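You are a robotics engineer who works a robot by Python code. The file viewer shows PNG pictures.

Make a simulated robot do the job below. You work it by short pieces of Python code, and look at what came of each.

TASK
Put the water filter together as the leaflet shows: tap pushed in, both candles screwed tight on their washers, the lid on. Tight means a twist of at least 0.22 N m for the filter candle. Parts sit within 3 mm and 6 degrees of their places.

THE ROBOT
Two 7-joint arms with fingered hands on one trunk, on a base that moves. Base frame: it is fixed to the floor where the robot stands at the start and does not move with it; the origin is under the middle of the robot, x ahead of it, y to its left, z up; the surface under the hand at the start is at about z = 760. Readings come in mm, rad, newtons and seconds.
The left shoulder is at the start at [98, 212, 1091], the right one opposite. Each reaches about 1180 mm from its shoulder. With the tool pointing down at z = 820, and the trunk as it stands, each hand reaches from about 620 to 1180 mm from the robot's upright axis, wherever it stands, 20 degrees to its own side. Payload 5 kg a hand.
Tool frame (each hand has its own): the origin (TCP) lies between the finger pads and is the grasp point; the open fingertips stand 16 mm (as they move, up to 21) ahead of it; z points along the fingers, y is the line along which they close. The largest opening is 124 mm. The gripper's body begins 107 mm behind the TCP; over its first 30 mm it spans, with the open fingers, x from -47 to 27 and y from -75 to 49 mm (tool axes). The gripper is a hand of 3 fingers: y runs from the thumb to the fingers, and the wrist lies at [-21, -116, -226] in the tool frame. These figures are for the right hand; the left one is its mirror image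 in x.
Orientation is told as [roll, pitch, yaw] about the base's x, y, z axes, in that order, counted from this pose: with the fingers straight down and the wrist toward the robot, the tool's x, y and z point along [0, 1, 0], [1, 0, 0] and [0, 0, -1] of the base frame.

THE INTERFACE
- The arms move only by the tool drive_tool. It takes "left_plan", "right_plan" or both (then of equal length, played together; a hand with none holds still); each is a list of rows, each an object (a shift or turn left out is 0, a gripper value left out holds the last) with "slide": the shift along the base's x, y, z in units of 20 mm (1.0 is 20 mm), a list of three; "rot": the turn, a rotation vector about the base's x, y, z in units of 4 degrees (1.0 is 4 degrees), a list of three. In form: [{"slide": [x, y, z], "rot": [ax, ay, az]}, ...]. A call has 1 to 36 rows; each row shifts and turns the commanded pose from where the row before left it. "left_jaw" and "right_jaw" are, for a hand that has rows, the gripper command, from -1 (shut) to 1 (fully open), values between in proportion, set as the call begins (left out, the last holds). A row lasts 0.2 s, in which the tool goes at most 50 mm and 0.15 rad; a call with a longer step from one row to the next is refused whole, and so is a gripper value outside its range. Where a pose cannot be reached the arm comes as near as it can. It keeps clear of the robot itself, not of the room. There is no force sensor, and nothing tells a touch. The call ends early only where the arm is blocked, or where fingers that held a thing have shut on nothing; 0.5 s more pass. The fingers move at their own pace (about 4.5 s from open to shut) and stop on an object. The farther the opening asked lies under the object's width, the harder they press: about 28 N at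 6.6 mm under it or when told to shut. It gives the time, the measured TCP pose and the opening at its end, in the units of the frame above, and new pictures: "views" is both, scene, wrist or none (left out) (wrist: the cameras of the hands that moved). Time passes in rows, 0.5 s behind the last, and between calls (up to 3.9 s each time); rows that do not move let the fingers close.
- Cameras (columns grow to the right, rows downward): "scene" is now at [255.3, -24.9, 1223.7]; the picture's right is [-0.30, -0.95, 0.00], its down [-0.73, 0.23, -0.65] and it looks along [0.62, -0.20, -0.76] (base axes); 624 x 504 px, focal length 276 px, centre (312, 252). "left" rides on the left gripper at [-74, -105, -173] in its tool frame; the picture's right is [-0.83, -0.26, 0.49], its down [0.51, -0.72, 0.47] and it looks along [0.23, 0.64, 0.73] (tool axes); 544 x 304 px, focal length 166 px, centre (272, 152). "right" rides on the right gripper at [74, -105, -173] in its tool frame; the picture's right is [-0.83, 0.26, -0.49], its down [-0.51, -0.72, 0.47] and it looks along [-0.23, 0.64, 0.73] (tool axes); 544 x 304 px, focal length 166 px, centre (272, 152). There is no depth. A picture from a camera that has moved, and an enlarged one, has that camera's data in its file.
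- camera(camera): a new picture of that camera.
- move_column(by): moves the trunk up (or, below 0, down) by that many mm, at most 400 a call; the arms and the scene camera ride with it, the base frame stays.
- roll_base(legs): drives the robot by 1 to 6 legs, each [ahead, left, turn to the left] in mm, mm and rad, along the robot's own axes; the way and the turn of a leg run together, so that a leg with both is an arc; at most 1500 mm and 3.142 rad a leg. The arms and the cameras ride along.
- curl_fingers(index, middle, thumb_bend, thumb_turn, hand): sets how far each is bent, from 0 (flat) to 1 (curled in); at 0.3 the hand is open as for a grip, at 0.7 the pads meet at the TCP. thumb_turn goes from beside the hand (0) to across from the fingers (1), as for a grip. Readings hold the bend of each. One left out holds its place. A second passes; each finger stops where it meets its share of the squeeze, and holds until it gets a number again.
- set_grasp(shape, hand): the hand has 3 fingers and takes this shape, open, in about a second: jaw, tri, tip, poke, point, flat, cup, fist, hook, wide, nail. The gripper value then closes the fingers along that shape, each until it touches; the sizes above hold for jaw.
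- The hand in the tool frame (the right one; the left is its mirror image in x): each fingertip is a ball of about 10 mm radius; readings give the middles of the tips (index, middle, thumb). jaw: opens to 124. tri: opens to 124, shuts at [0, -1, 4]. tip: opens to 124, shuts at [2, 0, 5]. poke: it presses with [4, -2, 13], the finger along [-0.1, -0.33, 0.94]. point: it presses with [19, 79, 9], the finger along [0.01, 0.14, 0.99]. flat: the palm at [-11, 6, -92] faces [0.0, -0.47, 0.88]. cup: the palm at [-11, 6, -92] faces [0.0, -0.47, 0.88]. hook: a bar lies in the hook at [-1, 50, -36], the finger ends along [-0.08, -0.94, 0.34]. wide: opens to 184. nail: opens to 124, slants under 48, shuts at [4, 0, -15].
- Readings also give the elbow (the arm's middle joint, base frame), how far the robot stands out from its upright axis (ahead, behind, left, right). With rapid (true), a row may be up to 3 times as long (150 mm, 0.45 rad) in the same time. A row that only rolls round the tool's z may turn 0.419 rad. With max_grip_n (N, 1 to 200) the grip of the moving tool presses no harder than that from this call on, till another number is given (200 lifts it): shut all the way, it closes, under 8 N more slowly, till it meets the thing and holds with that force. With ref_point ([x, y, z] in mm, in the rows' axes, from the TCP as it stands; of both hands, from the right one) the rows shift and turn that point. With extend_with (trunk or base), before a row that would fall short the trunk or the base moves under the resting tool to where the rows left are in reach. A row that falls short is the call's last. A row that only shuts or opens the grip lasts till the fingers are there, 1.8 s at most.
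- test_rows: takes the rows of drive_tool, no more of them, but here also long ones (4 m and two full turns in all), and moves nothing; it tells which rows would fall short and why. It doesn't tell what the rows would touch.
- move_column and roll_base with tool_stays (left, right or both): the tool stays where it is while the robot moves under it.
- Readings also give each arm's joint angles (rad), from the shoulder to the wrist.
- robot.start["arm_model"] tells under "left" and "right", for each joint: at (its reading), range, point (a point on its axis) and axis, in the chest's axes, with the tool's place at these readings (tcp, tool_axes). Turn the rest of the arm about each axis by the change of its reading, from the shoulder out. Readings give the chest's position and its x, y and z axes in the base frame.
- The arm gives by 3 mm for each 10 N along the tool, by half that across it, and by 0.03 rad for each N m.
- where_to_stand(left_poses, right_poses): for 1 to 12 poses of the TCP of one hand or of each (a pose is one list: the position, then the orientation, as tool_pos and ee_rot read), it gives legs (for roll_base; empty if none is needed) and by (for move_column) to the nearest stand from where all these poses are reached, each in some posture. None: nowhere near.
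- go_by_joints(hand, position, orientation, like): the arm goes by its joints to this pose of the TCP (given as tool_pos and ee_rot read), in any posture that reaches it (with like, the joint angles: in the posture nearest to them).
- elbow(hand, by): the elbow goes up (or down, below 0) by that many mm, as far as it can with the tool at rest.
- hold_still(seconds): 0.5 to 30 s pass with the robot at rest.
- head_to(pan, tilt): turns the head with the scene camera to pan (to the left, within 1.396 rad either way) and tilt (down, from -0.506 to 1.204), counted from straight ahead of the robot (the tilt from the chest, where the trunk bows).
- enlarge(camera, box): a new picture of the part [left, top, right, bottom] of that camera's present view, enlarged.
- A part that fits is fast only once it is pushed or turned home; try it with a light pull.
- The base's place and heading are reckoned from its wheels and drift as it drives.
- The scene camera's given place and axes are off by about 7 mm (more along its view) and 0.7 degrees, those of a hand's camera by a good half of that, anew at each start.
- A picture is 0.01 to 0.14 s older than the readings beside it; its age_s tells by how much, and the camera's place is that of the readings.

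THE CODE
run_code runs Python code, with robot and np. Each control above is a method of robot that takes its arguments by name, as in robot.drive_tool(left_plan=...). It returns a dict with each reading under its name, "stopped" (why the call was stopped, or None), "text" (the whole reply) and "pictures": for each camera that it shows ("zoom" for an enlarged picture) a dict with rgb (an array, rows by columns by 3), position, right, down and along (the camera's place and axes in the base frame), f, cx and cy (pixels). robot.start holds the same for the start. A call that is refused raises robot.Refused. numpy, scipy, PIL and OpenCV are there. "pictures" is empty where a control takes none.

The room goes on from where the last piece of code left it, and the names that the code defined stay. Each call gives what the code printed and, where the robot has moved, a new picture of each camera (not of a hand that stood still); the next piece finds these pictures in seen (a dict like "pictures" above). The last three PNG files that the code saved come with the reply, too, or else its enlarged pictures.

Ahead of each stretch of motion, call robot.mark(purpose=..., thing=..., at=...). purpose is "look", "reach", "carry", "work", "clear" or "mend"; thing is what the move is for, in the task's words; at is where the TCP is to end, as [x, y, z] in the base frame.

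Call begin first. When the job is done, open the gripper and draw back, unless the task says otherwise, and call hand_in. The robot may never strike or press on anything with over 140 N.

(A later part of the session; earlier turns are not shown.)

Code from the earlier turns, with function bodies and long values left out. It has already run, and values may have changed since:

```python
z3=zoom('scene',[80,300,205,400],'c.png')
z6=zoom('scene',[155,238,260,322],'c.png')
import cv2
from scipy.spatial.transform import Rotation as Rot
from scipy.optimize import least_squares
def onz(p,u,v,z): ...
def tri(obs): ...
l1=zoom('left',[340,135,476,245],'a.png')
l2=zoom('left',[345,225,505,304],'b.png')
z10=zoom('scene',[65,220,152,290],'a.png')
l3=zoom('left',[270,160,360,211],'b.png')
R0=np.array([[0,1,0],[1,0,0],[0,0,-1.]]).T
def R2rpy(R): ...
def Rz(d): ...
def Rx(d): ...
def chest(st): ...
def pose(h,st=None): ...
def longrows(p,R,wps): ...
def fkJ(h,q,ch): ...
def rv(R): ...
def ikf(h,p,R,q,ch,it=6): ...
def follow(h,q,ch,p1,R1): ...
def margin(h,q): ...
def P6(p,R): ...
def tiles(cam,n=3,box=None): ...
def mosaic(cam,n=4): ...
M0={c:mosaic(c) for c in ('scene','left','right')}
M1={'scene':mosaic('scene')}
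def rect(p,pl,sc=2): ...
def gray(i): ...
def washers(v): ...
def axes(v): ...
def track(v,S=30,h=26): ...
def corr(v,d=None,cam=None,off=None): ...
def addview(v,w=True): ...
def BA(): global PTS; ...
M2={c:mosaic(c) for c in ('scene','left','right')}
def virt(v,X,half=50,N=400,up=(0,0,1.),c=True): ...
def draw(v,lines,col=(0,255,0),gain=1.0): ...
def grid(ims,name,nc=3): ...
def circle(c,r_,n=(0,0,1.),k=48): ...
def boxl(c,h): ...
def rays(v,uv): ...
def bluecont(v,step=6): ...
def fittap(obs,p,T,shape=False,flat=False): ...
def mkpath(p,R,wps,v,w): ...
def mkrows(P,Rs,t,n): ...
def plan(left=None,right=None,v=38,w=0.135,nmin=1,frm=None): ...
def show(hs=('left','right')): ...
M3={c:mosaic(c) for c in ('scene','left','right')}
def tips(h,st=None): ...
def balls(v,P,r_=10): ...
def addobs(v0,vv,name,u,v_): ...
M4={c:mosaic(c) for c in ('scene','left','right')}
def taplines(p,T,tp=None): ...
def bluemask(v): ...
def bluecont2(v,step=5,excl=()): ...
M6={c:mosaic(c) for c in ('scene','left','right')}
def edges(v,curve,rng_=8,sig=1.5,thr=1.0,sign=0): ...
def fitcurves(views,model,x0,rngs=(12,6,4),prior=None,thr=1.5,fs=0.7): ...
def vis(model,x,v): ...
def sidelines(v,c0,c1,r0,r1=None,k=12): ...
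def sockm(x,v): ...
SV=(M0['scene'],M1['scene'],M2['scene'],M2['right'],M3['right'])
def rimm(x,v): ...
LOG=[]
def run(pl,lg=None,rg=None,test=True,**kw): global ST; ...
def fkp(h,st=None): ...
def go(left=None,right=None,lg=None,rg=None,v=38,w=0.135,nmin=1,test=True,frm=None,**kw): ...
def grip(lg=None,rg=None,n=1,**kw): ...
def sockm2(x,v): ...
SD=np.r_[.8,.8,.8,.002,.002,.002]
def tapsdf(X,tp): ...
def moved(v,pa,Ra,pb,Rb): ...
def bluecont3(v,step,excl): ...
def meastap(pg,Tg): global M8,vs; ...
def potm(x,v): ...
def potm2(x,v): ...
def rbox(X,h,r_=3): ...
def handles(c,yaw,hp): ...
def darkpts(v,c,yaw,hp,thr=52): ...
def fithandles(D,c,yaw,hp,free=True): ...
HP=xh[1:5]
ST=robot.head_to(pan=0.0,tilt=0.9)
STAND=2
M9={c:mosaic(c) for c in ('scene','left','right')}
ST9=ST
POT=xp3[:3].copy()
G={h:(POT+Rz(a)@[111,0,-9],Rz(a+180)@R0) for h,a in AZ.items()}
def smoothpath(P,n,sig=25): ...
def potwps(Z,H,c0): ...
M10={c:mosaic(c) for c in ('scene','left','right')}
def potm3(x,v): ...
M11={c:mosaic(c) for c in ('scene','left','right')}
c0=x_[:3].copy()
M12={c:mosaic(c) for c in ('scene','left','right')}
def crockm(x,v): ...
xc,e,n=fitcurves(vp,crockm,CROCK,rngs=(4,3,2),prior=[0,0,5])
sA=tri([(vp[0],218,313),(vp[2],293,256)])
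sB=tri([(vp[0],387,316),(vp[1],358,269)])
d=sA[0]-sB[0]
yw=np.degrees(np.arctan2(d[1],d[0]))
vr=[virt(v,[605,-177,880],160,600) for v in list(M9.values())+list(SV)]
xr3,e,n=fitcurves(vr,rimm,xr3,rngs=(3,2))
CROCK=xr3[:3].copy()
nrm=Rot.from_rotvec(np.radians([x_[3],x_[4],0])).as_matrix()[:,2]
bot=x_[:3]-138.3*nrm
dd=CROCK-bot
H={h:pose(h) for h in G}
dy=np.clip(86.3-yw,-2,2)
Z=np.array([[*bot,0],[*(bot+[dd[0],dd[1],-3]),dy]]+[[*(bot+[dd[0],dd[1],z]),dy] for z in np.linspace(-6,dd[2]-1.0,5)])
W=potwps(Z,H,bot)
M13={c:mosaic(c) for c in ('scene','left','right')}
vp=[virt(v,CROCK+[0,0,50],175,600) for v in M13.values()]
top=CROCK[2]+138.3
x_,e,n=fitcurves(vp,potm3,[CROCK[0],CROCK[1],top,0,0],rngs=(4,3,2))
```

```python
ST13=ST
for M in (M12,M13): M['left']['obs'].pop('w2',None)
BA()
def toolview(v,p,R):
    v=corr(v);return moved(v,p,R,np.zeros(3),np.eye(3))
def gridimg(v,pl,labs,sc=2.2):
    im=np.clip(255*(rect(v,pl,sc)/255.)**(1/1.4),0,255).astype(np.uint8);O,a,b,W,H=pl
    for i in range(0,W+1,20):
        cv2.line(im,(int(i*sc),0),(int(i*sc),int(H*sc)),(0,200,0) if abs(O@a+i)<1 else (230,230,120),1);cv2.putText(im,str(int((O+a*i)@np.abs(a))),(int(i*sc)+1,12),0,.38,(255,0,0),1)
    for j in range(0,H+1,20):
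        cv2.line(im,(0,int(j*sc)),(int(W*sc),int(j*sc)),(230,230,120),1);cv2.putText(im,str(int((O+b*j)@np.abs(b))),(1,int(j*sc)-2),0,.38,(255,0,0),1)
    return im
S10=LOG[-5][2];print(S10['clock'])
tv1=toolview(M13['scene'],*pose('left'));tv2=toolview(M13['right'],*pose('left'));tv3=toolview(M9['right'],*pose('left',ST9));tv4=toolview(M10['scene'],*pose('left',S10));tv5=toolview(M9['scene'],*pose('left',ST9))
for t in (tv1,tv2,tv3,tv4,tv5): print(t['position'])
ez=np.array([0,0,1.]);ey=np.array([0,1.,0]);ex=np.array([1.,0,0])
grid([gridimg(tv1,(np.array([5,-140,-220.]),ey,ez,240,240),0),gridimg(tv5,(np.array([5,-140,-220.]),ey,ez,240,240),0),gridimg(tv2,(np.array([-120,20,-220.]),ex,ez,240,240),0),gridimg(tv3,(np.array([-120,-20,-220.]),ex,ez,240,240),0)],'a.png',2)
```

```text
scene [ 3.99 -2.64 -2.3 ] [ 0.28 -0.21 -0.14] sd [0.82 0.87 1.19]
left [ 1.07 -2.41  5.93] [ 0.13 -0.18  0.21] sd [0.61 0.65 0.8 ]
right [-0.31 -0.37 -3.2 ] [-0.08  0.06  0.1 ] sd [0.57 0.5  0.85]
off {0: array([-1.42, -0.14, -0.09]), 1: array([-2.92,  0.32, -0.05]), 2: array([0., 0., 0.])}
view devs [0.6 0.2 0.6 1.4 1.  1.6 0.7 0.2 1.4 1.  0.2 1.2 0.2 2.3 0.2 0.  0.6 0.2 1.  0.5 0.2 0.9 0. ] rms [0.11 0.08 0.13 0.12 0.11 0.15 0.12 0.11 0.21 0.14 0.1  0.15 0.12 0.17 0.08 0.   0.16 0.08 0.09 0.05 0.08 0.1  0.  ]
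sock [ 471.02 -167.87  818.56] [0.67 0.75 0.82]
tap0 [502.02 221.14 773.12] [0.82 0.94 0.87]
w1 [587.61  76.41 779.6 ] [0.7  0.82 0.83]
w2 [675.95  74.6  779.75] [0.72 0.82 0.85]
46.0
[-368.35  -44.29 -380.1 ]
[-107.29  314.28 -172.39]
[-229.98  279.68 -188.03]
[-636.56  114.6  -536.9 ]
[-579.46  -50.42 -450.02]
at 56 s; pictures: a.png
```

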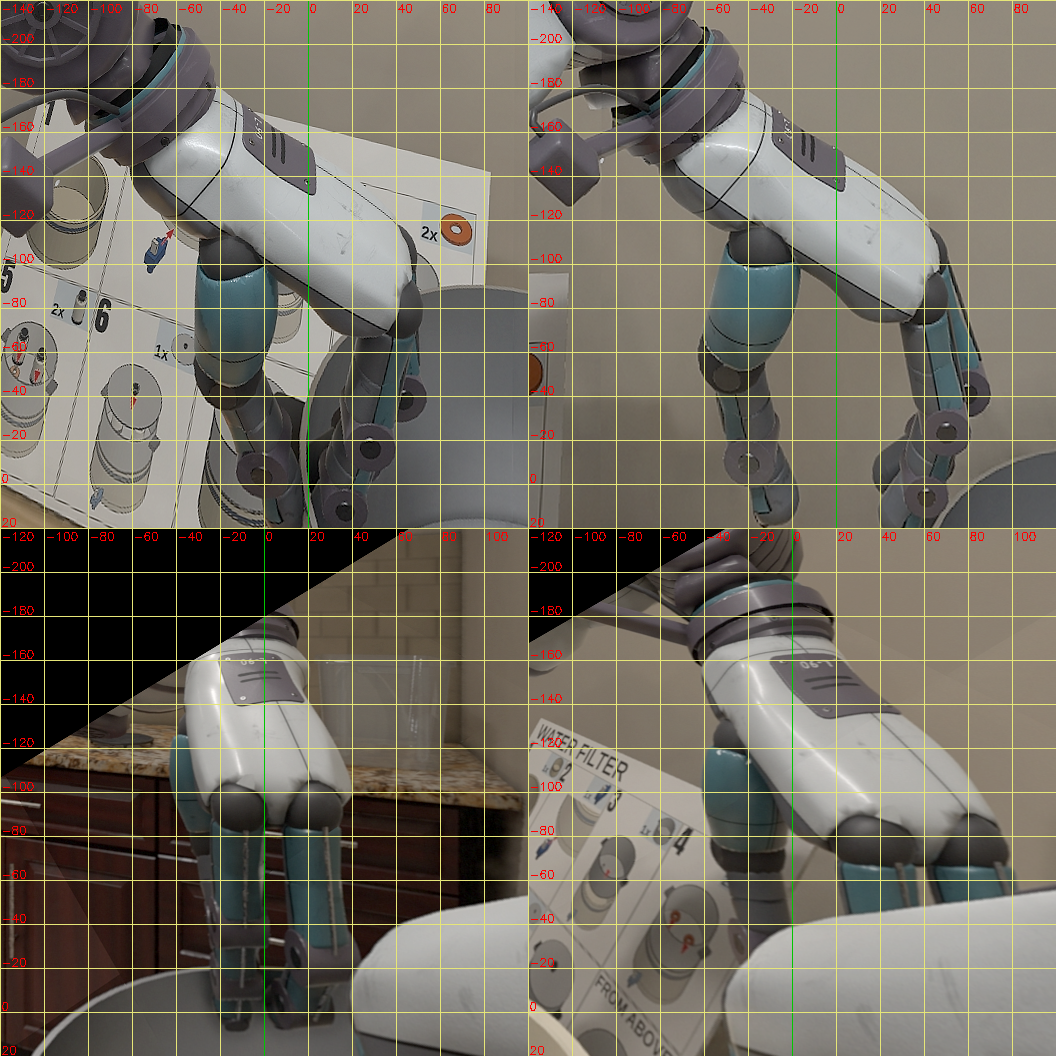

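```python
for v0,v,nm,uv in [(M13['scene'],vp[0],'sA',(217.5,327)),(M13['scene'],vp[0],'sB',(383,331.5)),(M13['left'],vp[1],'sB',(352,287.5)),(M13['right'],vp[2],'sA',(294.5,273.5))]:
    pass
sA=tri([(vp[0],217.5,327),(vp[2],294.5,273.5)]);sB=tri([(vp[0],383,331.5),(vp[1],352,287.5)]);print(sA,sB);sA=sA[0];sB=sB[0]
cz=lambda z,c:corr(dict(z,cam=c,stand=0))
for a,b in [((193,69),(142,75)),((435,29),(243,29)),((461,436),(439,236)),((165,495),(287,281))]: print('board',tri([(cz(z6,'scene'),*a),(cz(l1,'left'),*b)]))
def washm(x,v):
    c=x[:3];e=v['position']-c;o=circle(c+[0,0,x[4]],x[3]);b=circle(c-[0,0,x[4]],x[3]);near=((o-c)[:,:2]@e[:2])>0
    return [(o,~near),(b,near),(circle(c+[0,0,x[4]],x[5]),((o-c)[:,:2]@e[:2])>10*np.linalg.norm(e[:2])),(circle(c-[0,0,x[4]],x[5]),((o-c)[:,:2]@e[:2])<-10*np.linalg.norm(e[:2]))]
WV=(M0['scene'],M1['scene'],M9['scene'],M0['left'],M2['left'],M3['left'])
for k in ('w1','w2'):
    vw=[virt(v,PTS[k],35,300) for v in WV];xw,e,n=fitcurves(vw,washm,[*PTS[k],21.5,2,7],rngs=(7,4,3));print(k,xw,e)
def candm(x,v):
    c=np.array([x[0],x[1],0]);e=(v['position']-c)[:2];Z=np.array([0,0,1.]);o=circle(c+Z*x[2],x[3]);near=((o-c)[:,:2]@e)>0
    return [(o,~near),(circle(c+Z*x[5],x[6]),near)]+sidelines(v,c+Z*785,c+Z*850,x[4],k=20)
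CV=(M0['scene'],M1['scene'],M9['scene'],M2['left'],M6['right'],M4['left']);CAND={};ims=[]
for k,c in (('c1',tri([(cz(z3,'scene'),366,102),(cz(l2,'left'),432,238)])[0]),('c2',tri([(cz(z10,'scene'),157,100),(cz(l3,'left'),209,117)])[0])):
    vw=[virt(v,[c[0],c[1],825],80,300) for v in CV];xw,e,n=fitcurves(vw,candm,[*c,18,28,762,28],rngs=(6,4,2));print(k,c,xw,e);CAND[k]=xw
    ims+=[draw(v,vis(candm,xw,v),gain=1.6) for v in vw]
grid(ims,'a.png',6)
```

```text
(array([ 607.43, -127.43,  953.15]), [0.9, 0.9]) (array([ 602.04, -226.55,  951.88]), [0.2, 0.2])
board (array([721.93, 115.9 , 766.04]), [0.5, 0.5])
board (array([717.15,  27.23, 764.34]), [0.3, 0.3])
board (array([539.34,  38.47, 763.25]), [0.1, 0.1])
board (array([545.06, 126.8 , 765.49]), [0.5, 0.5])
w1 [587.56  76.4  780.48  20.83   0.31   6.85] 0.43
w2 [675.65  74.52 778.97  20.73   2.33   7.41] 0.58
c1 [484.02 126.16 882.63] [484.3  125.68 883.33  16.    24.03 760.54  24.8 ] 0.14
code26:38: RuntimeWarning: invalid value encountered in sqrt
  return [(c0+(c1-c0)*t+(r0+(r1-r0)*t)*(e*ca+sg*b*np.sqrt(1-ca*ca)),True) for sg in (1,-1)]
c2 [692.2  245.56 883.99] [693.74 245.87 883.    15.98  24.06 760.46  24.68] 0.14
at 56 s; pictures: a.png
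```

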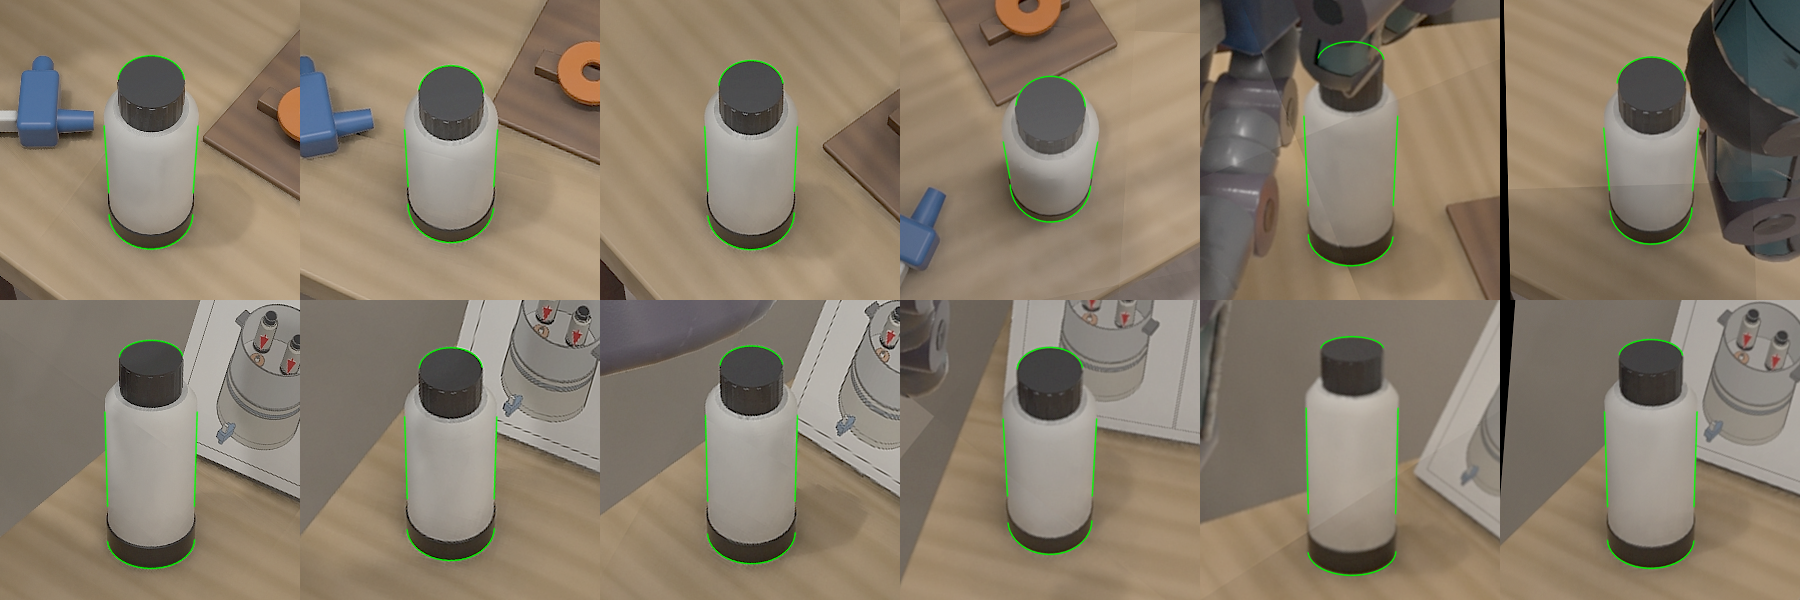

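```python
robot.mark(purpose='work',thing='upper pot',at=(pose('right')[0]-[0,0,1]).tolist())
z0=[fkp(h)[0][2] for h in G]
run({h+'_plan':[{'slide':[0,0,-0.125]}] for h in G})
W1=np.array([587.6,76.4,779.3]);W2=np.array([675.8,74.5,779.3])
Rw=Rz(-4)@R0;wo=np.array([2.5,-1.0,4.4]);g1=W1-Rw@wo
robot.mark(purpose='reach',thing='washer',at=g1.tolist())
pl_,Rl=pose('left');p,R=pose('right')
A=plan(left=[(pl_+[0,0,45],None),(pl_+[0,75,55],Rz(-50)@R0),([g1[0],g1[1],1060],Rz(-20)@R0),(g1+[0,0,170],Rw),(g1+[0,0,35],None)],v=32)
B=plan(right=[(p+[0,0,48],None),([490,-500,1100],Rz(75)@R0)],v=24)
run({'left_plan':[{}]*4+A['left_plan'],'right_plan':[{}]*4+B['right_plan']},lg=60,rg=54)
def look(cams=('scene','left'),ba=True,w=False):
    global MM
    MM={c:mosaic(c) for c in cams}
    for v in MM.values():
        v['stand']=STAND;v['st']=ST
        if ba: addview(v,w)
    if ba:
        import io,contextlib
        with contextlib.redirect_stdout(io.StringIO()): BA()
        print('dev',{c:np.round(v['d']/SD,1) for c,v in MM.items()})
    return MM
look()
v=virt(MM['left'],W1,40,500)
xw,e,n=fitcurves([v],washm,[*W1,21,2.2,7],rngs=(12,6,4),prior=[0,0,100,0,3,0]);print(xw,e)
v2=virt(MM['scene'],CROCK+[0,0,50],175,500)
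x_,e,n=fitcurves([v2],potm3,[CROCK[0],CROCK[1],top,0,0],rngs=(4,3,2),prior=[1,1,1,3,3]);print(x_-np.r_[CROCK[:2],top,0,0],e,n)
grid([draw(v,vis(washm,xw,v),gain=1.4),draw(v2,vis(potm3,x_,v2)+[circle(s,4.7) for s in (sA,sB)],gain=1.4)],'a.png')
```

```text
left asked [ 0.   0.  -2.5] read [ 0.   0.  -0.2] joints [-1.45  0.43 -1.14]
right asked [ 0.   0.  -2.5] read [-0.2 -0.1 -0.2] joints [-1.14  1.18 -0.47]
t 56.3 stopped None
left [567.8, -74.1, 1059.3] [  0.11  -0.34 -69.16] gap 0.0 [[-8.2, 6.3, 5.3], [15.9, 6.9, 4.9], [0.3, -9.4, 3.2]] 
   q [1.436, 0.923, -0.97, 2.217, 1.44, -1.236, -0.035] elb [346.7, 418.1, 1152.9]
right [629.0, -284.3, 1056.2] [ -0.06   0.   102.85] gap 0.1 [[9.2, 6.9, 3.9], [-15.0, 8.0, 5.1], [-0.6, -9.4, 3.4]] 
   q [1.267, 0.672, -0.625, 1.869, -1.482, 1.7, 2.346] elb [389.2, -653.4, 1064.7]
left asked [  20.62  147.94 -240.6 ] read [  19.9  152.7 -244.2] joints [  20.64  151.   -241.84]
right asked [-139.  -215.7   43.8] read [-137.7 -213.7   41.4] joints [-139.82 -215.05   40.17]
t 62.6 stopped None
left [587.7, 78.6, 815.1] [ 0.34  0.69 -4.01] gap 59.7 [[-8.3, 40.1, 5.4], [15.7, 39.6, 5.2], [-0.2, -41.3, 2.4]] 
   q [1.018, 1.103, -1.108, 2.211, 0.452, -1.15, 1.11] elb [229.0, 467.3, 1099.5]
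right [491.3, -498.0, 1097.6] [ 0.17  0.17 75.  ] gap 52.6 [[7.4, 35.5, 5.0], [-15.2, 35.4, 4.5], [0.6, -38.1, 3.7]] 
   q [0.48, 1.396, 0.094, 2.208, -1.203, 1.312, 2.468] elb [116.2, -842.3, 1213.0]
scene 51 []
left 39 []
dev {'scene': array([ 0.1, -0. , -0. ,  0. ,  0. ,  0.1]), 'left': array([-0. , -0.3,  0.2,  0.1,  0.7, -0. ])}
[588.1   76.7  779.3   21.03   0.22   6.82] 0.58
[ 0.56  0.23  0.29 -0.03 -0.24] 0.23 177
at 63 s; pictures: scene, right, left, a.png
```

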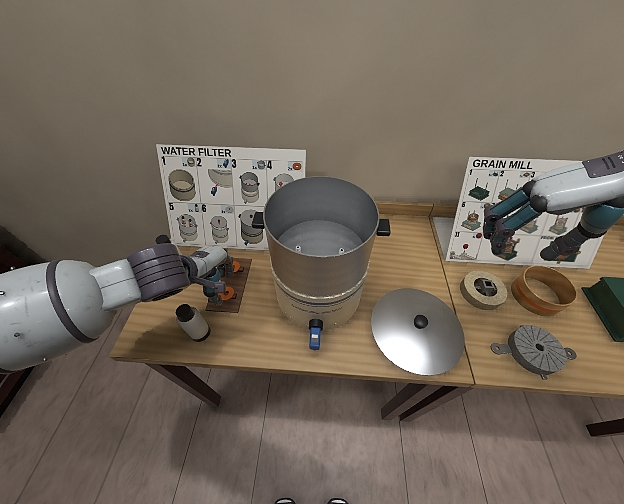

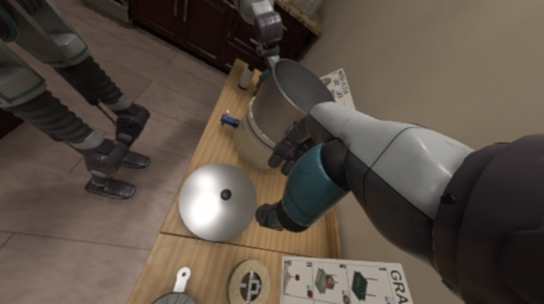

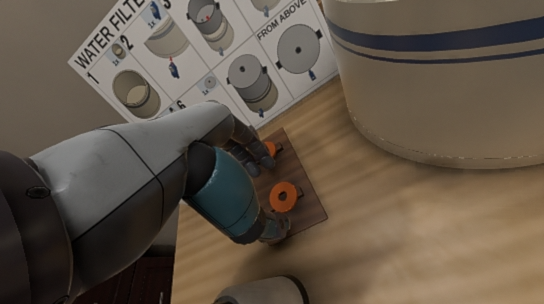

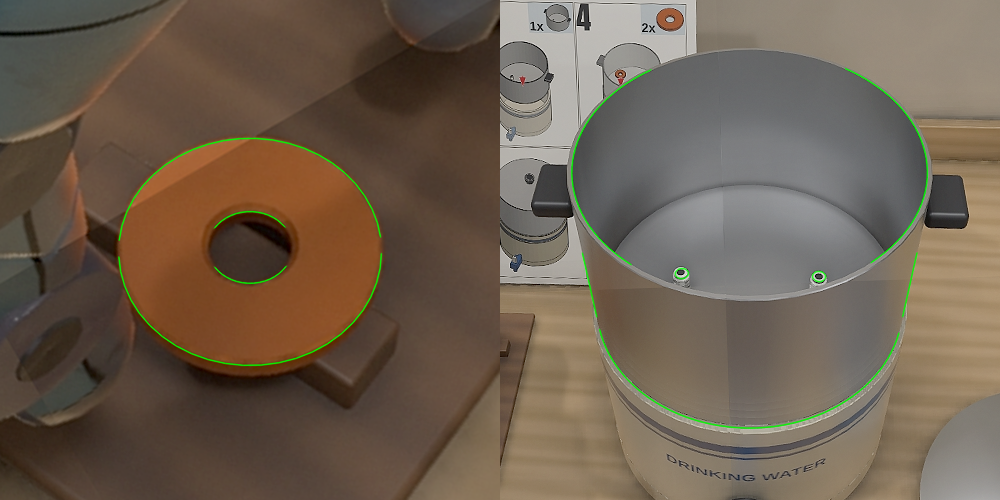

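```python
def best(h):
    p,R=pose(h);pk,Rk=fkp(h);return (p+pk)/2,R
print(fkp('left')[0]-pose('left')[0])
W1=np.array([587.4,76.3,779.1]);g1=W1-Rw@wo
go(left=[(g1+[0,0,15],Rw),(g1,None)],v=12,frm={'left':best('left')})
print((tips('left')-W1),fkp('left')[0]-pose('left')[0])
```

```text
[ 0.22 -0.98  1.54]
left asked [  0.41  -4.37 -32.37] read [  0.7  -6.7 -33. ] joints [  0.46  -5.3  -34.21]
t 63.8 stopped None
left [588.4, 71.9, 782.1] [ 0.   -0.29 -4.01] gap 59.7 [[-8.3, 40.1, 5.4], [15.7, 39.6, 5.2], [-0.2, -41.3, 2.4]] 
   q [0.986, 1.077, -1.141, 2.168, 0.374, -1.103, 1.143] elb [226.6, 459.5, 1087.3]
[[ 40.45 -15.49  -2.2 ]
 [ 41.63   8.49  -2.  ]
 [-40.2   -1.71   0.39]] [-0.02  0.42  0.33]
at 64 s; pictures: scene, left
```

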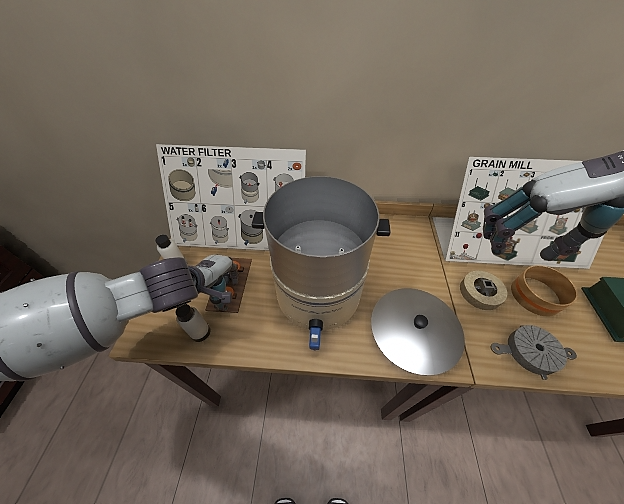

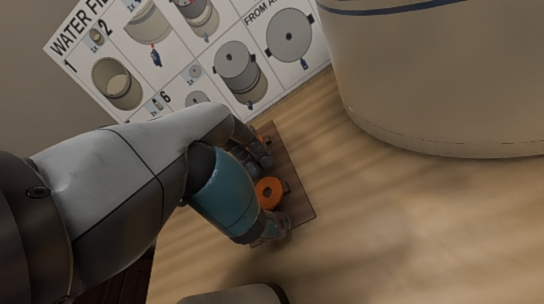

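```python
run({'left_plan':[{'slide':[0,1.4/20,1.0/20]},{}]},lg=25,max_grip_n=9)
print((tips('left')-W1),fkp('left')[0]-pose('left')[0])
look(('left',),ba=False)
def orangecont(v,step=3):
    im=cv2.GaussianBlur(v['rgb'].astype(np.float32),(0,0),1.0);m=((im[...,0]>1.62*im[...,1])&(im[...,0]>2.6*im[...,2])&(im[...,0]>35)).astype(np.uint8)
    cs,_=cv2.findContours(cv2.morphologyEx(m,cv2.MORPH_OPEN,np.ones((3,3))),cv2.RETR_LIST,cv2.CHAIN_APPROX_NONE)
    return np.vstack([c.reshape(-1,2)[::step]+.5 for c in cs if cv2.contourArea(c)>300])
def washsdf(X):
    r_=np.hypot(X[...,0],X[...,1]);q=np.stack([np.abs(r_-13.9)-7.1+.7,np.abs(X[...,2])-2+.7],-1)
    return np.linalg.norm(np.maximum(q,0),axis=-1)+np.minimum(q.max(-1),0)-.7
def fitsdf(sdf,obs,p,T,prior,L=45):
    ts=np.arange(-L,L,0.25);XX=np.vstack([v['position']+d[:,None,:]*(((p-v['position'])@d.T)[:,None]+ts)[...,None] for v,d in [(v,rays(v,uv)) for v,uv in obs]])
    def g(x): return p+x[:3],Rot.from_rotvec(np.radians([x[3],x[4],0])).as_matrix()@T
    def f(x):
        a,R=g(x);return np.r_[sdf((XX-a)@R).min(1)]
    def f2(x,fs):
        e=f(x)/fs;return np.r_[fs*np.sign(e)*np.sqrt(np.log1p(e*e)),x*prior]
    x=np.zeros(5)
    for fs in (2,.6,.25): x=least_squares(f2,x,args=(fs,)).x
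    return (*g(x),round(float(np.median(np.abs(f(x)))),2))
def washlines(p,T): return [p+circle([0,0,z],r_)@T.T for z in (-2,2) for r_ in (21,6.8)]
v=virt(MM['left'],W1,45,600)
a,T,e=fitsdf(washsdf,[(v,orangecont(v))],W1,np.eye(3),np.array([.05,.05,1,.1,.1]));print(a,T[:,2],e)
grid([draw(v,washlines(a,T),gain=1.4),draw(v,[],gain=1.4)],'a.png')
```

```text
left asked [0.  1.4 1. ] read [1.  1.1 1.5] joints [0.57 1.13 1.58]
t 64.7 stopped None
left [589.4, 73.0, 783.6] [ 0.   -0.29 -4.01] gap 34.5 [[-8.1, 27.9, 4.6], [15.8, 27.0, 4.8], [0.1, -29.3, 4.5]] 
   q [0.986, 1.08, -1.138, 2.169, 0.377, -1.101, 1.141] elb [224.4, 463.1, 1087.2]
[[ 29.29 -13.33   0.04]
 [ 30.06  10.57  -0.16]
 [-27.2   -1.15  -0.15]] [-0.45  0.45  0.41]
[590.02  77.19 779.67] [ 0.   -0.05  1.  ] 0.21
at 65 s; pictures: scene, left, a.png
```

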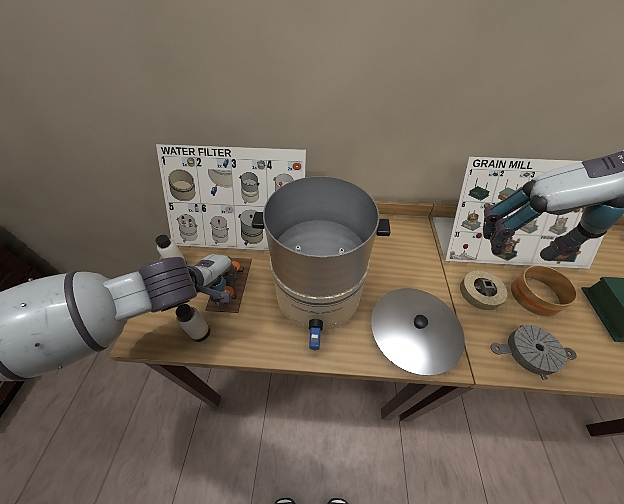

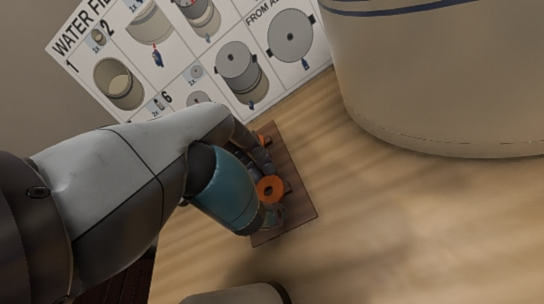

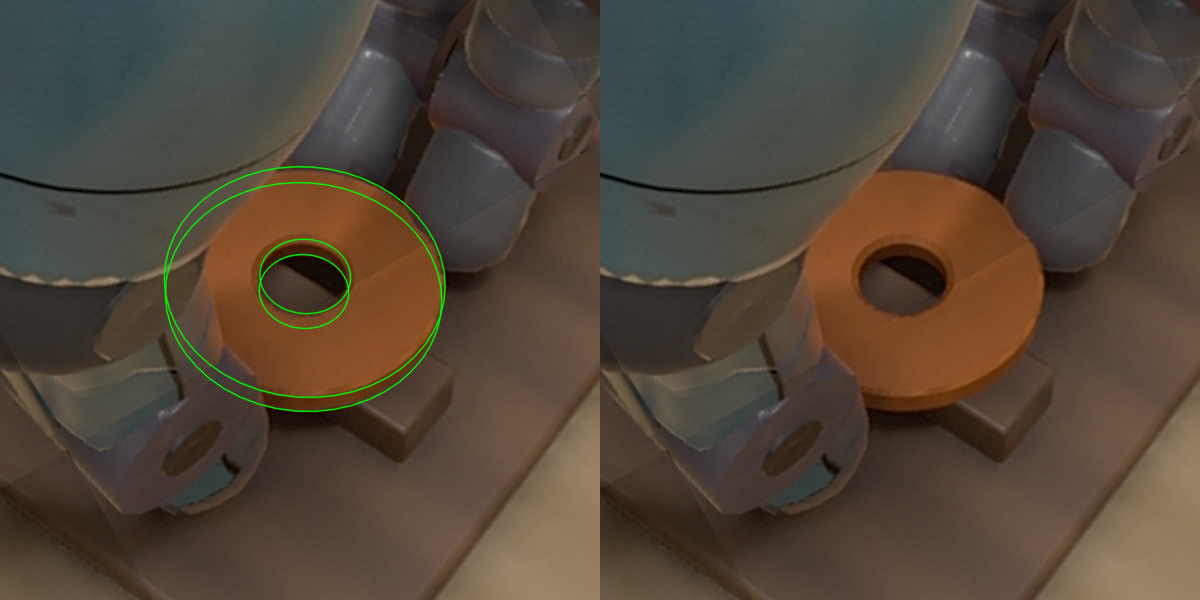

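```python
p,R=pose('left');inW=R.T@(a-p);print(inW)
def flow(h,P,yaws,n,sig=20,tilt=None):
    p,R=best(h);y0=np.degrees(R2rpy(R)[2]);y0+=360*round((yaws[0]-y0)/360)
    Z=smoothpath([[*p,y0,0]]+[[*a,b,t] for a,b,t in zip(P,yaws[1:],tilt or [0]*len(P))],n,sig)
    return {h+'_plan':longrows(p,R,[(z[:3],Rx(z[4])@Rz(z[3])@R0) for z in Z[1:]])}
sA=np.array([608.0,-127.0,952.5]);sB=np.array([602.2,-226.6,952.3])
t=sA+[0,0,47]-Rw@inW
robot.mark(purpose='carry',thing='washer',at=(t-[0,0,54]).tolist())
run(flow('left',[[p[0],p[1],1120],[t[0],t[1],1120],t],[-4,-4,-4,-4],23,14))
look(('scene','left','right'))
v=virt(MM['left'],sA+[0,0,25],55,600);v2=virt(MM['scene'],sA+[0,0,80],130,600);v3=virt(MM['right'],sA+[0,0,110],130,600)
p,R=pose('left')
a,T,e=fitsdf(washsdf,[(v,orangecont(v))],p+R@inW,np.eye(3),np.array([.05,.05,1,.1,.1]));print(a,T[:,2],e,R.T@(a-p))
grid([draw(x,washlines(a,T)+[circle(sA,4.7)],gain=1.4) for x in (v,v2,v3)],'a.png')
```

```text
[4.23 0.31 3.94]
left asked [  18.22 -204.42  219.63] read [  17.2 -204.5  218.5] joints [  17.17 -205.35  219.5 ]
t 69.8 stopped None
left [606.6, -131.5, 1002.1] [-0.06  0.11 -4.07] gap 34.0 [[-9.7, 26.8, 4.8], [14.3, 27.1, 4.7], [0.5, -27.6, 3.2]] 
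   q [1.51, 0.67, -1.239, 2.269, 0.684, -1.689, 1.314] elb [430.7, 321.0, 1128.0]
scene 4 []
left 1 []
right 13 []
dev {'scene': array([ 0., -0., -0.,  0.,  0.,  0.]), 'left': array([-0.1, -0.3,  0.1,  0.4, -0. ,  0.3]), 'right': array([ 0. ,  0. ,  0.1, -0.4, -0.2, -0.1])}
[ 608.64 -127.78  998.22] [ 0.02 -0.02  1.  ] 0.18 [3.85 1.78 3.87]
at 70 s; pictures: scene, left, a.png
```

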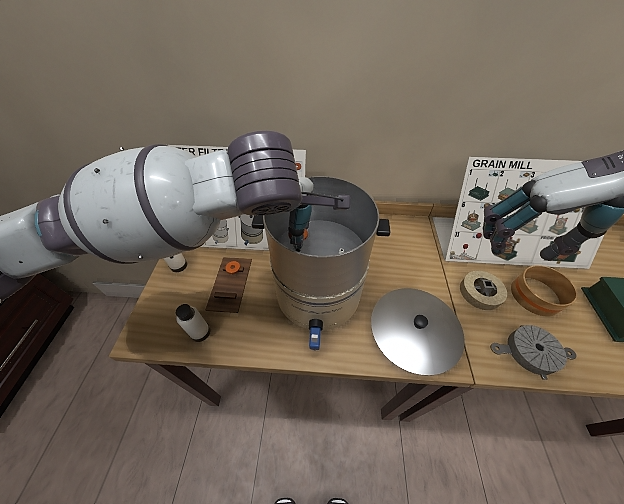

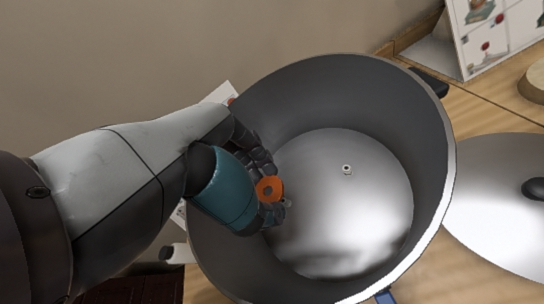

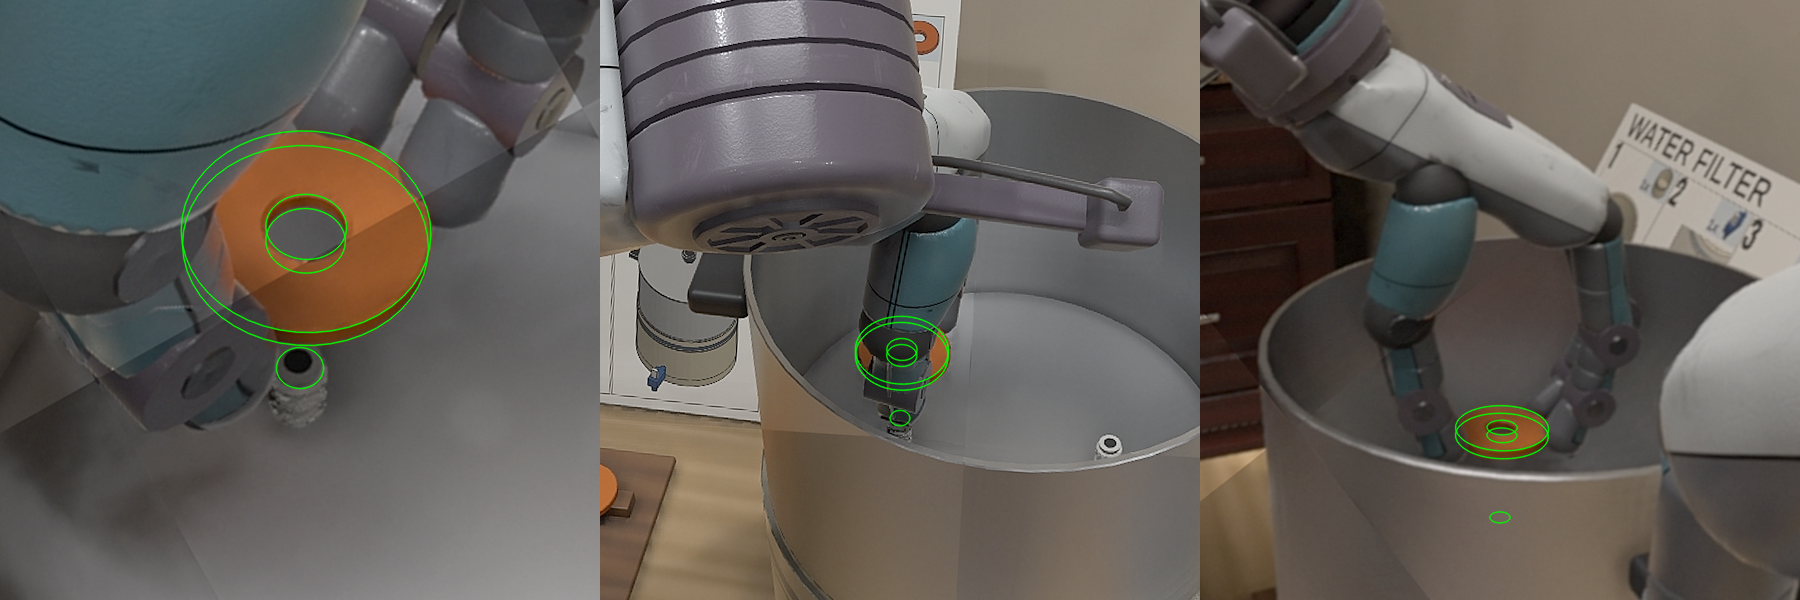

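```python
sv=onz(v,297.5,361,952.5);print(sv)
vb=virt(MM['left'],sB,20,400);MA=MM
d=sv+[0,0,4.5]-a;print(d)
def rel(h,ds,**kw):
    run({h+'_plan':[{'slide':(np.array(x,float)/20).tolist()} for x in ds]},**kw)
rel('left',[[d[0],d[1],d[2]*.2]]+[[0,0,d[2]*k] for k in (.3,.3,.2)])
look(('left',),ba=False)
v=virt(MM['left'],sA+[0,0,5],40,600);p,R=pose('left')
a,T,e=fitsdf(washsdf,[(v,orangecont(v))],p+R@[3.85,1.8,3.9],np.eye(3),np.array([.05,.05,1,.1,.1]));print(a,T[:,2],e,R.T@(a-p))
grid([draw(v,washlines(a,T)+[circle([a[0],a[1],952.5],2.6)],gain=1.4),draw(v,[],gain=1.4),cv2.resize(draw(vb,[circle(sB,4.7),circle(sB-[0,0,18],6)]),(600,600))],'a.png')
```

```text
[ 609.03 -125.7   952.5 ]
[  0.39   2.08 -41.22]
left asked [  0.39   2.08 -41.22] read [  1.2   1.  -41.5] joints [  0.84   2.67 -43.  ]
t 70.9 stopped None
left [607.8, -130.5, 960.6] [-0.06  0.11 -3.95] gap 34.0 [[-9.7, 26.8, 4.8], [14.3, 27.1, 4.7], [0.5, -27.6, 3.2]] 
   q [1.447, 0.682, -1.274, 2.25, 0.602, -1.635, 1.311] elb [415.6, 328.7, 1108.1]
[ 607.93 -125.79  956.57] [-0.    0.02  1.  ] 0.26 [ 4.71 -0.19  4.02]
at 71 s; pictures: scene, left, a.png
```

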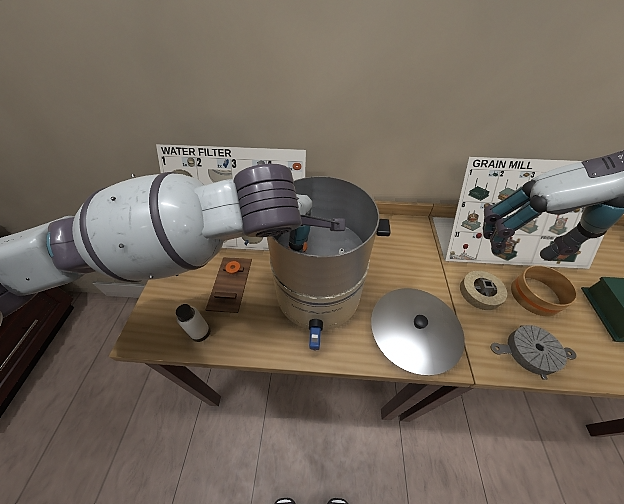

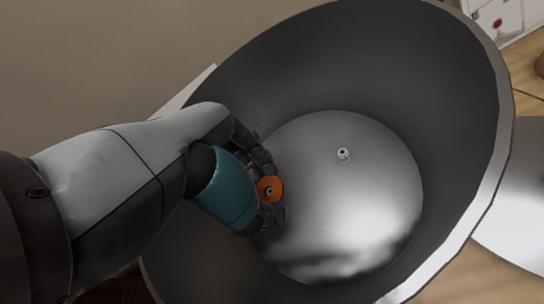

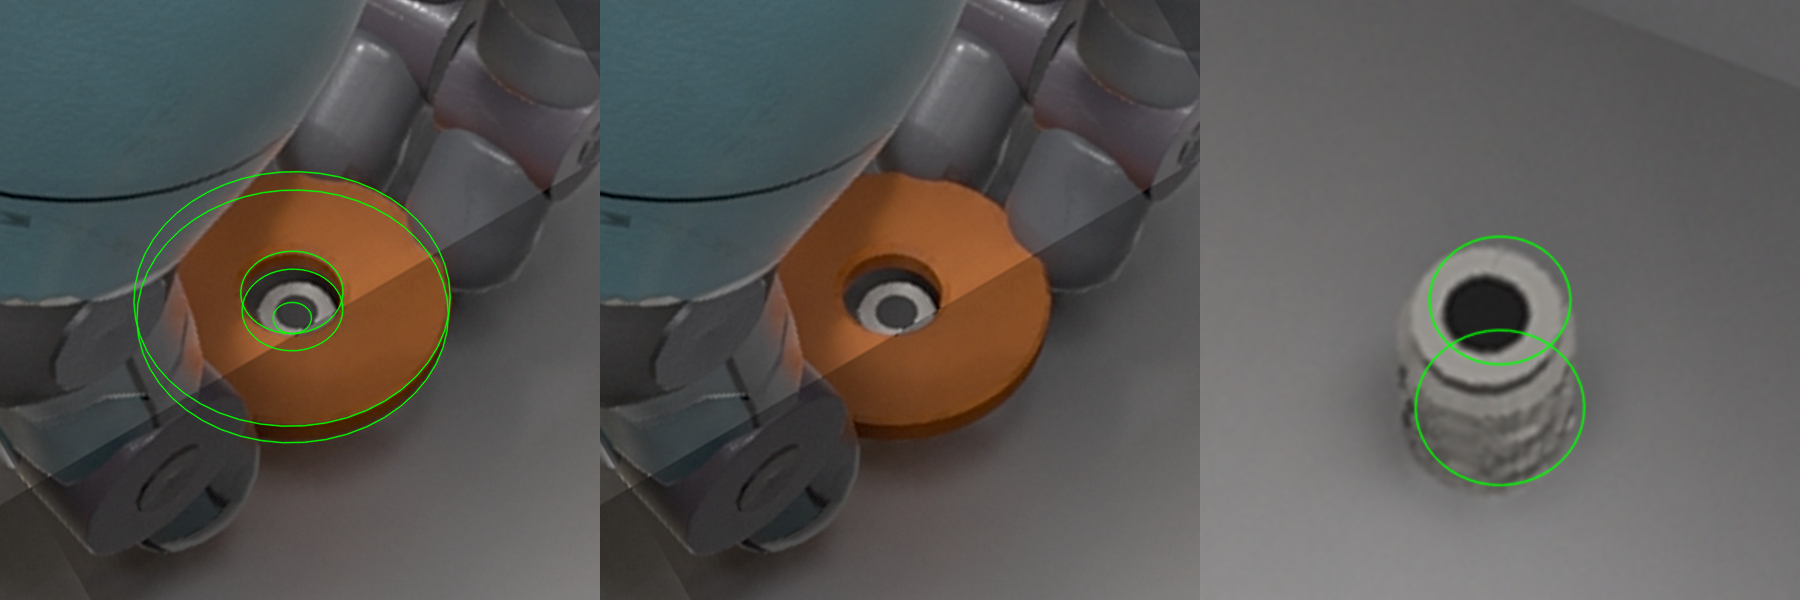

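```python
sv=onz(v,297,312,952.5);d=sv-a;print(sv,d)
rel('left',[[d[0]*.8,d[1]*.8,-2],[0,0,-4],[0,0,-3.5]])
robot.mark(purpose='clear',thing='washer',at=[608,-131,1120])
grip(lg=48)
look(('left',),ba=False)
v=virt(MM['left'],sA+[0,0,-10],45,600)
a,T,e=fitsdf(washsdf,[(v,orangecont(v))],sv+[0,0,-15],np.eye(3),np.array([.05,.05,.3,.1,.1]));print(a,T[:,2],e)
grid([draw(v,washlines(a,T)+[circle(sv,2.6)],gain=1.4),draw(v,[],gain=1.4)],'a.png')
```

```text
[ 609.11 -125.79  952.5 ] [ 1.18  0.01 -4.07]
left asked [ 0.95  0.01 -9.5 ] read [ 0.5  2.  -7.3] joints [ 1.88  0.1  -9.11]
t 71.9 stopped None
left [608.3, -128.5, 953.3] [-0.17  0.11 -3.95] gap 34.0 [[-9.7, 26.8, 4.8], [14.3, 27.1, 4.7], [0.5, -27.6, 3.2]] 
   q [1.449, 0.686, -1.292, 2.244, 0.592, -1.618, 1.318] elb [416.5, 329.9, 1107.7]
left asked [0 0 0] read [-0.2  0.   0.1] joints [0.27 0.4  0.95]
t 73.1 stopped None
left [608.1, -128.5, 953.4] [-0.17  0.11 -3.95] gap 46.3 [[-8.5, 32.2, 4.5], [15.0, 34.0, 4.7], [0.0, -35.5, 2.7]] 
   q [1.449, 0.686, -1.29, 2.244, 0.593, -1.62, 1.318] elb [416.5, 329.9, 1107.7]
[ 610.82 -126.98  934.74] [0.06 0.01 1.  ] 0.29
at 73 s; pictures: scene, left, a.png
```

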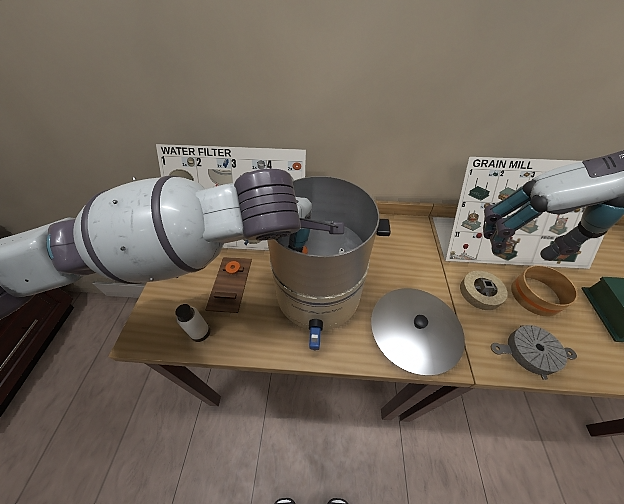

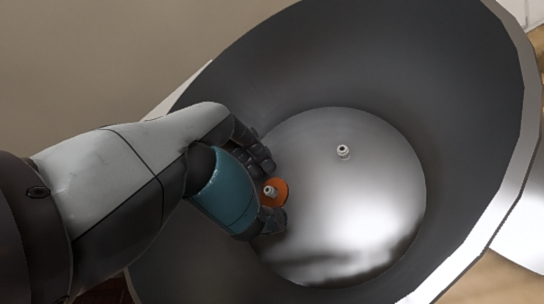

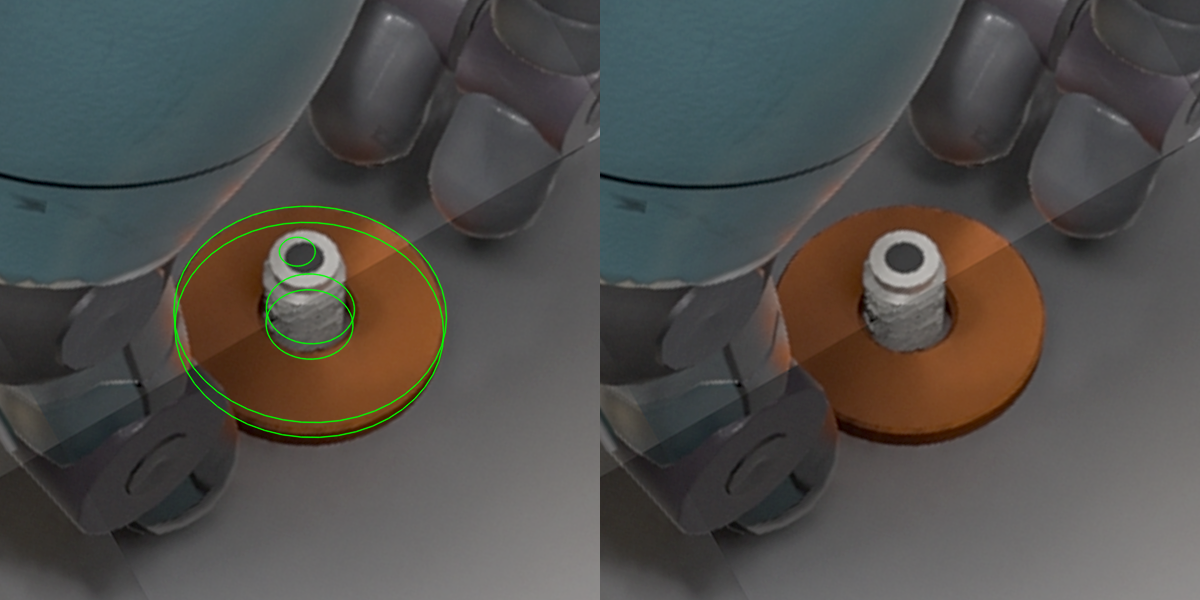

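```python
MB=MM
p,R=pose('left');g2=W2-Rw@wo
robot.mark(purpose='reach',thing='washer',at=g2.tolist())
run(flow('left',[[p[0],p[1]-4,1120],[g2[0],g2[1],1120],g2+[0,0,25]],[-4,-4,-4,-4],22,14),lg=54)
look(('left',))
v=virt(MM['left'],W2,45,600)
a,T,e=fitsdf(washsdf,[(v,orangecont(v))],np.r_[W2[:2],779.1],np.eye(3),np.array([.05,.05,5,1,1]));print(a,T[:,2],e,fkp('left')[0]-pose('left')[0])
grid([draw(v,washlines(a,T),gain=1.4)],'a.png')
```

```text
left asked [  68.01  200.55 -144.18] read [  68.2  199.8 -145.4] joints [  67.45  200.46 -144.83]
t 77.9 stopped None
left [676.3, 71.3, 808.0] [ 0.   -0.11 -4.07] gap 52.4 [[-9.5, 36.4, 4.5], [14.4, 36.8, 4.9], [0.2, -37.7, 3.9]] 
   q [1.173, 1.0, -1.19, 2.005, 0.527, -1.082, 1.044] elb [281.6, 439.7, 1098.8]
left 31 []
dev {'left': array([ 0.4,  0.3, -1.4, -0.1, -0.5, -0. ])}
[676.21  74.68 779.18] [-0.01 -0.02  1.  ] 0.23 [ 0.27  0.43 -0.48]
at 78 s; pictures: scene, left, a.png
```

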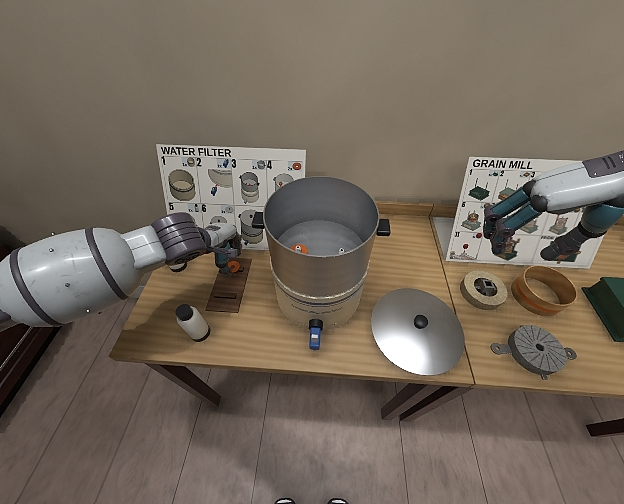

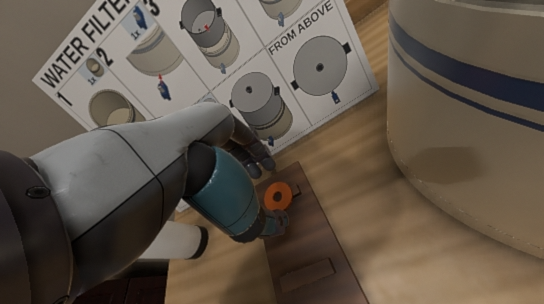

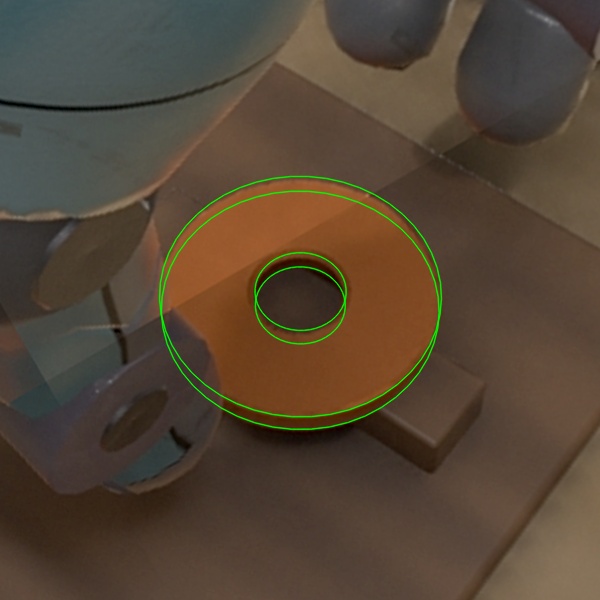

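```python
g2=a-Rw@[3,0,4.4];d=g2-best('left')[0]+[0,0,0.3]
rel('left',[[d[0],d[1],d[2]*.35],[0,0,d[2]*.4],[0,0,d[2]*.25]])
print(tips('left')-a)
assert abs((tips('left')-a)[:,2].mean())<2.5
grip(lg=25,max_grip_n=9)
assert 31<ST['left_finger_gap']<38
look(('left',),ba=False);p,R=pose('left')
v=virt(MM['left'],W2,45,600)
a,T,e=fitsdf(washsdf,[(v,orangecont(v))],a,np.eye(3),np.array([.05,.05,1,.1,.1]));inW=R.T@(a-p);print(a,T[:,2],e,inW)
assert T[2,2]>0.99 and np.linalg.norm(inW-[3.5,0.5,4])<4
Rb=Rz(-14)@R0;t=sB+[0,0,47]-Rb@inW
robot.mark(purpose='carry',thing='washer',at=(t-[0,0,54]).tolist())
run(flow('left',[[p[0],p[1],1120],[t[0],t[1],1120],t],[-4,-4,-14,-14],25,14))
look(('scene','left'))
v=virt(MM['left'],sB+[0,0,25],55,600);v2=virt(MM['scene'],sB+[0,0,80],130,600)
p,R=pose('left')
a,T,e=fitsdf(washsdf,[(v,orangecont(v))],p+R@inW,np.eye(3),np.array([.05,.05,1,.1,.1]));print(a,T[:,2],e,R.T@(a-p))
grid([draw(x,washlines(a,T)+[circle(sB,4.7)],gain=1.4) for x in (v,v2)],'a.png')
```

```text
left asked [ -0.44   0.17 -23.88] read [ -0.3  -1.  -23.9] joints [ -1.61  -1.12 -24.82]
t 78.9 stopped None
left [676.0, 70.3, 784.1] [-0.11 -0.11 -4.18] gap 52.4 [[-9.5, 36.4, 4.5], [14.4, 36.8, 4.9], [0.2, -37.7, 3.9]] 
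   q [1.141, 0.984, -1.196, 1.976, 0.49, -1.054, 1.051] elb [278.6, 437.5, 1084.5]
[[ 35.41 -16.52   0.52]
 [ 37.55   7.28   0.07]
 [-37.79  -1.44   0.95]]
left asked [0 0 0] read [ 0.   0.1 -0.1] joints [ 0.01 -0.04  0.04]
t 80.2 stopped None
left [676.0, 70.4, 784.0] [-0.06 -0.23 -4.18] gap 36.1 [[-8.5, 26.2, 5.0], [15.5, 26.5, 5.3], [0.3, -28.3, 1.8]] 
   q [1.141, 0.984, -1.196, 1.976, 0.49, -1.054, 1.052] elb [278.6, 437.5, 1084.5]
[678.12  76.27 779.32] [ 0.03 -0.07  1.  ] 0.38 [6.02 1.67 4.68]
left asked [ -76.36 -302.52  220.61] read [ -76.6 -300.5  217.7] joints [ -75.96 -300.1   221.13]
t 85.6 stopped None
left [599.4, -230.1, 1001.7] [ -0.17   0.17 -13.87] gap 33.9 [[-8.5, 26.2, 5.0], [16.3, 27.1, 5.6], [0.3, -28.3, 1.8]] 
   q [1.552, 0.489, -1.3, 2.189, 0.681, -1.662, 1.258] elb [475.6, 250.0, 1121.9]
scene 0 []
left 0 []
dev {'scene': array([0., 0., 0., 0., 0., 0.]), 'left': array([0., 0., 0., 0., 0., 0.])}
[ 601.39 -224.4   996.74] [ 0.05 -0.03  1.  ] 0.36 [6.03 0.58 4.94]
at 86 s; pictures: scene, left, a.png
```

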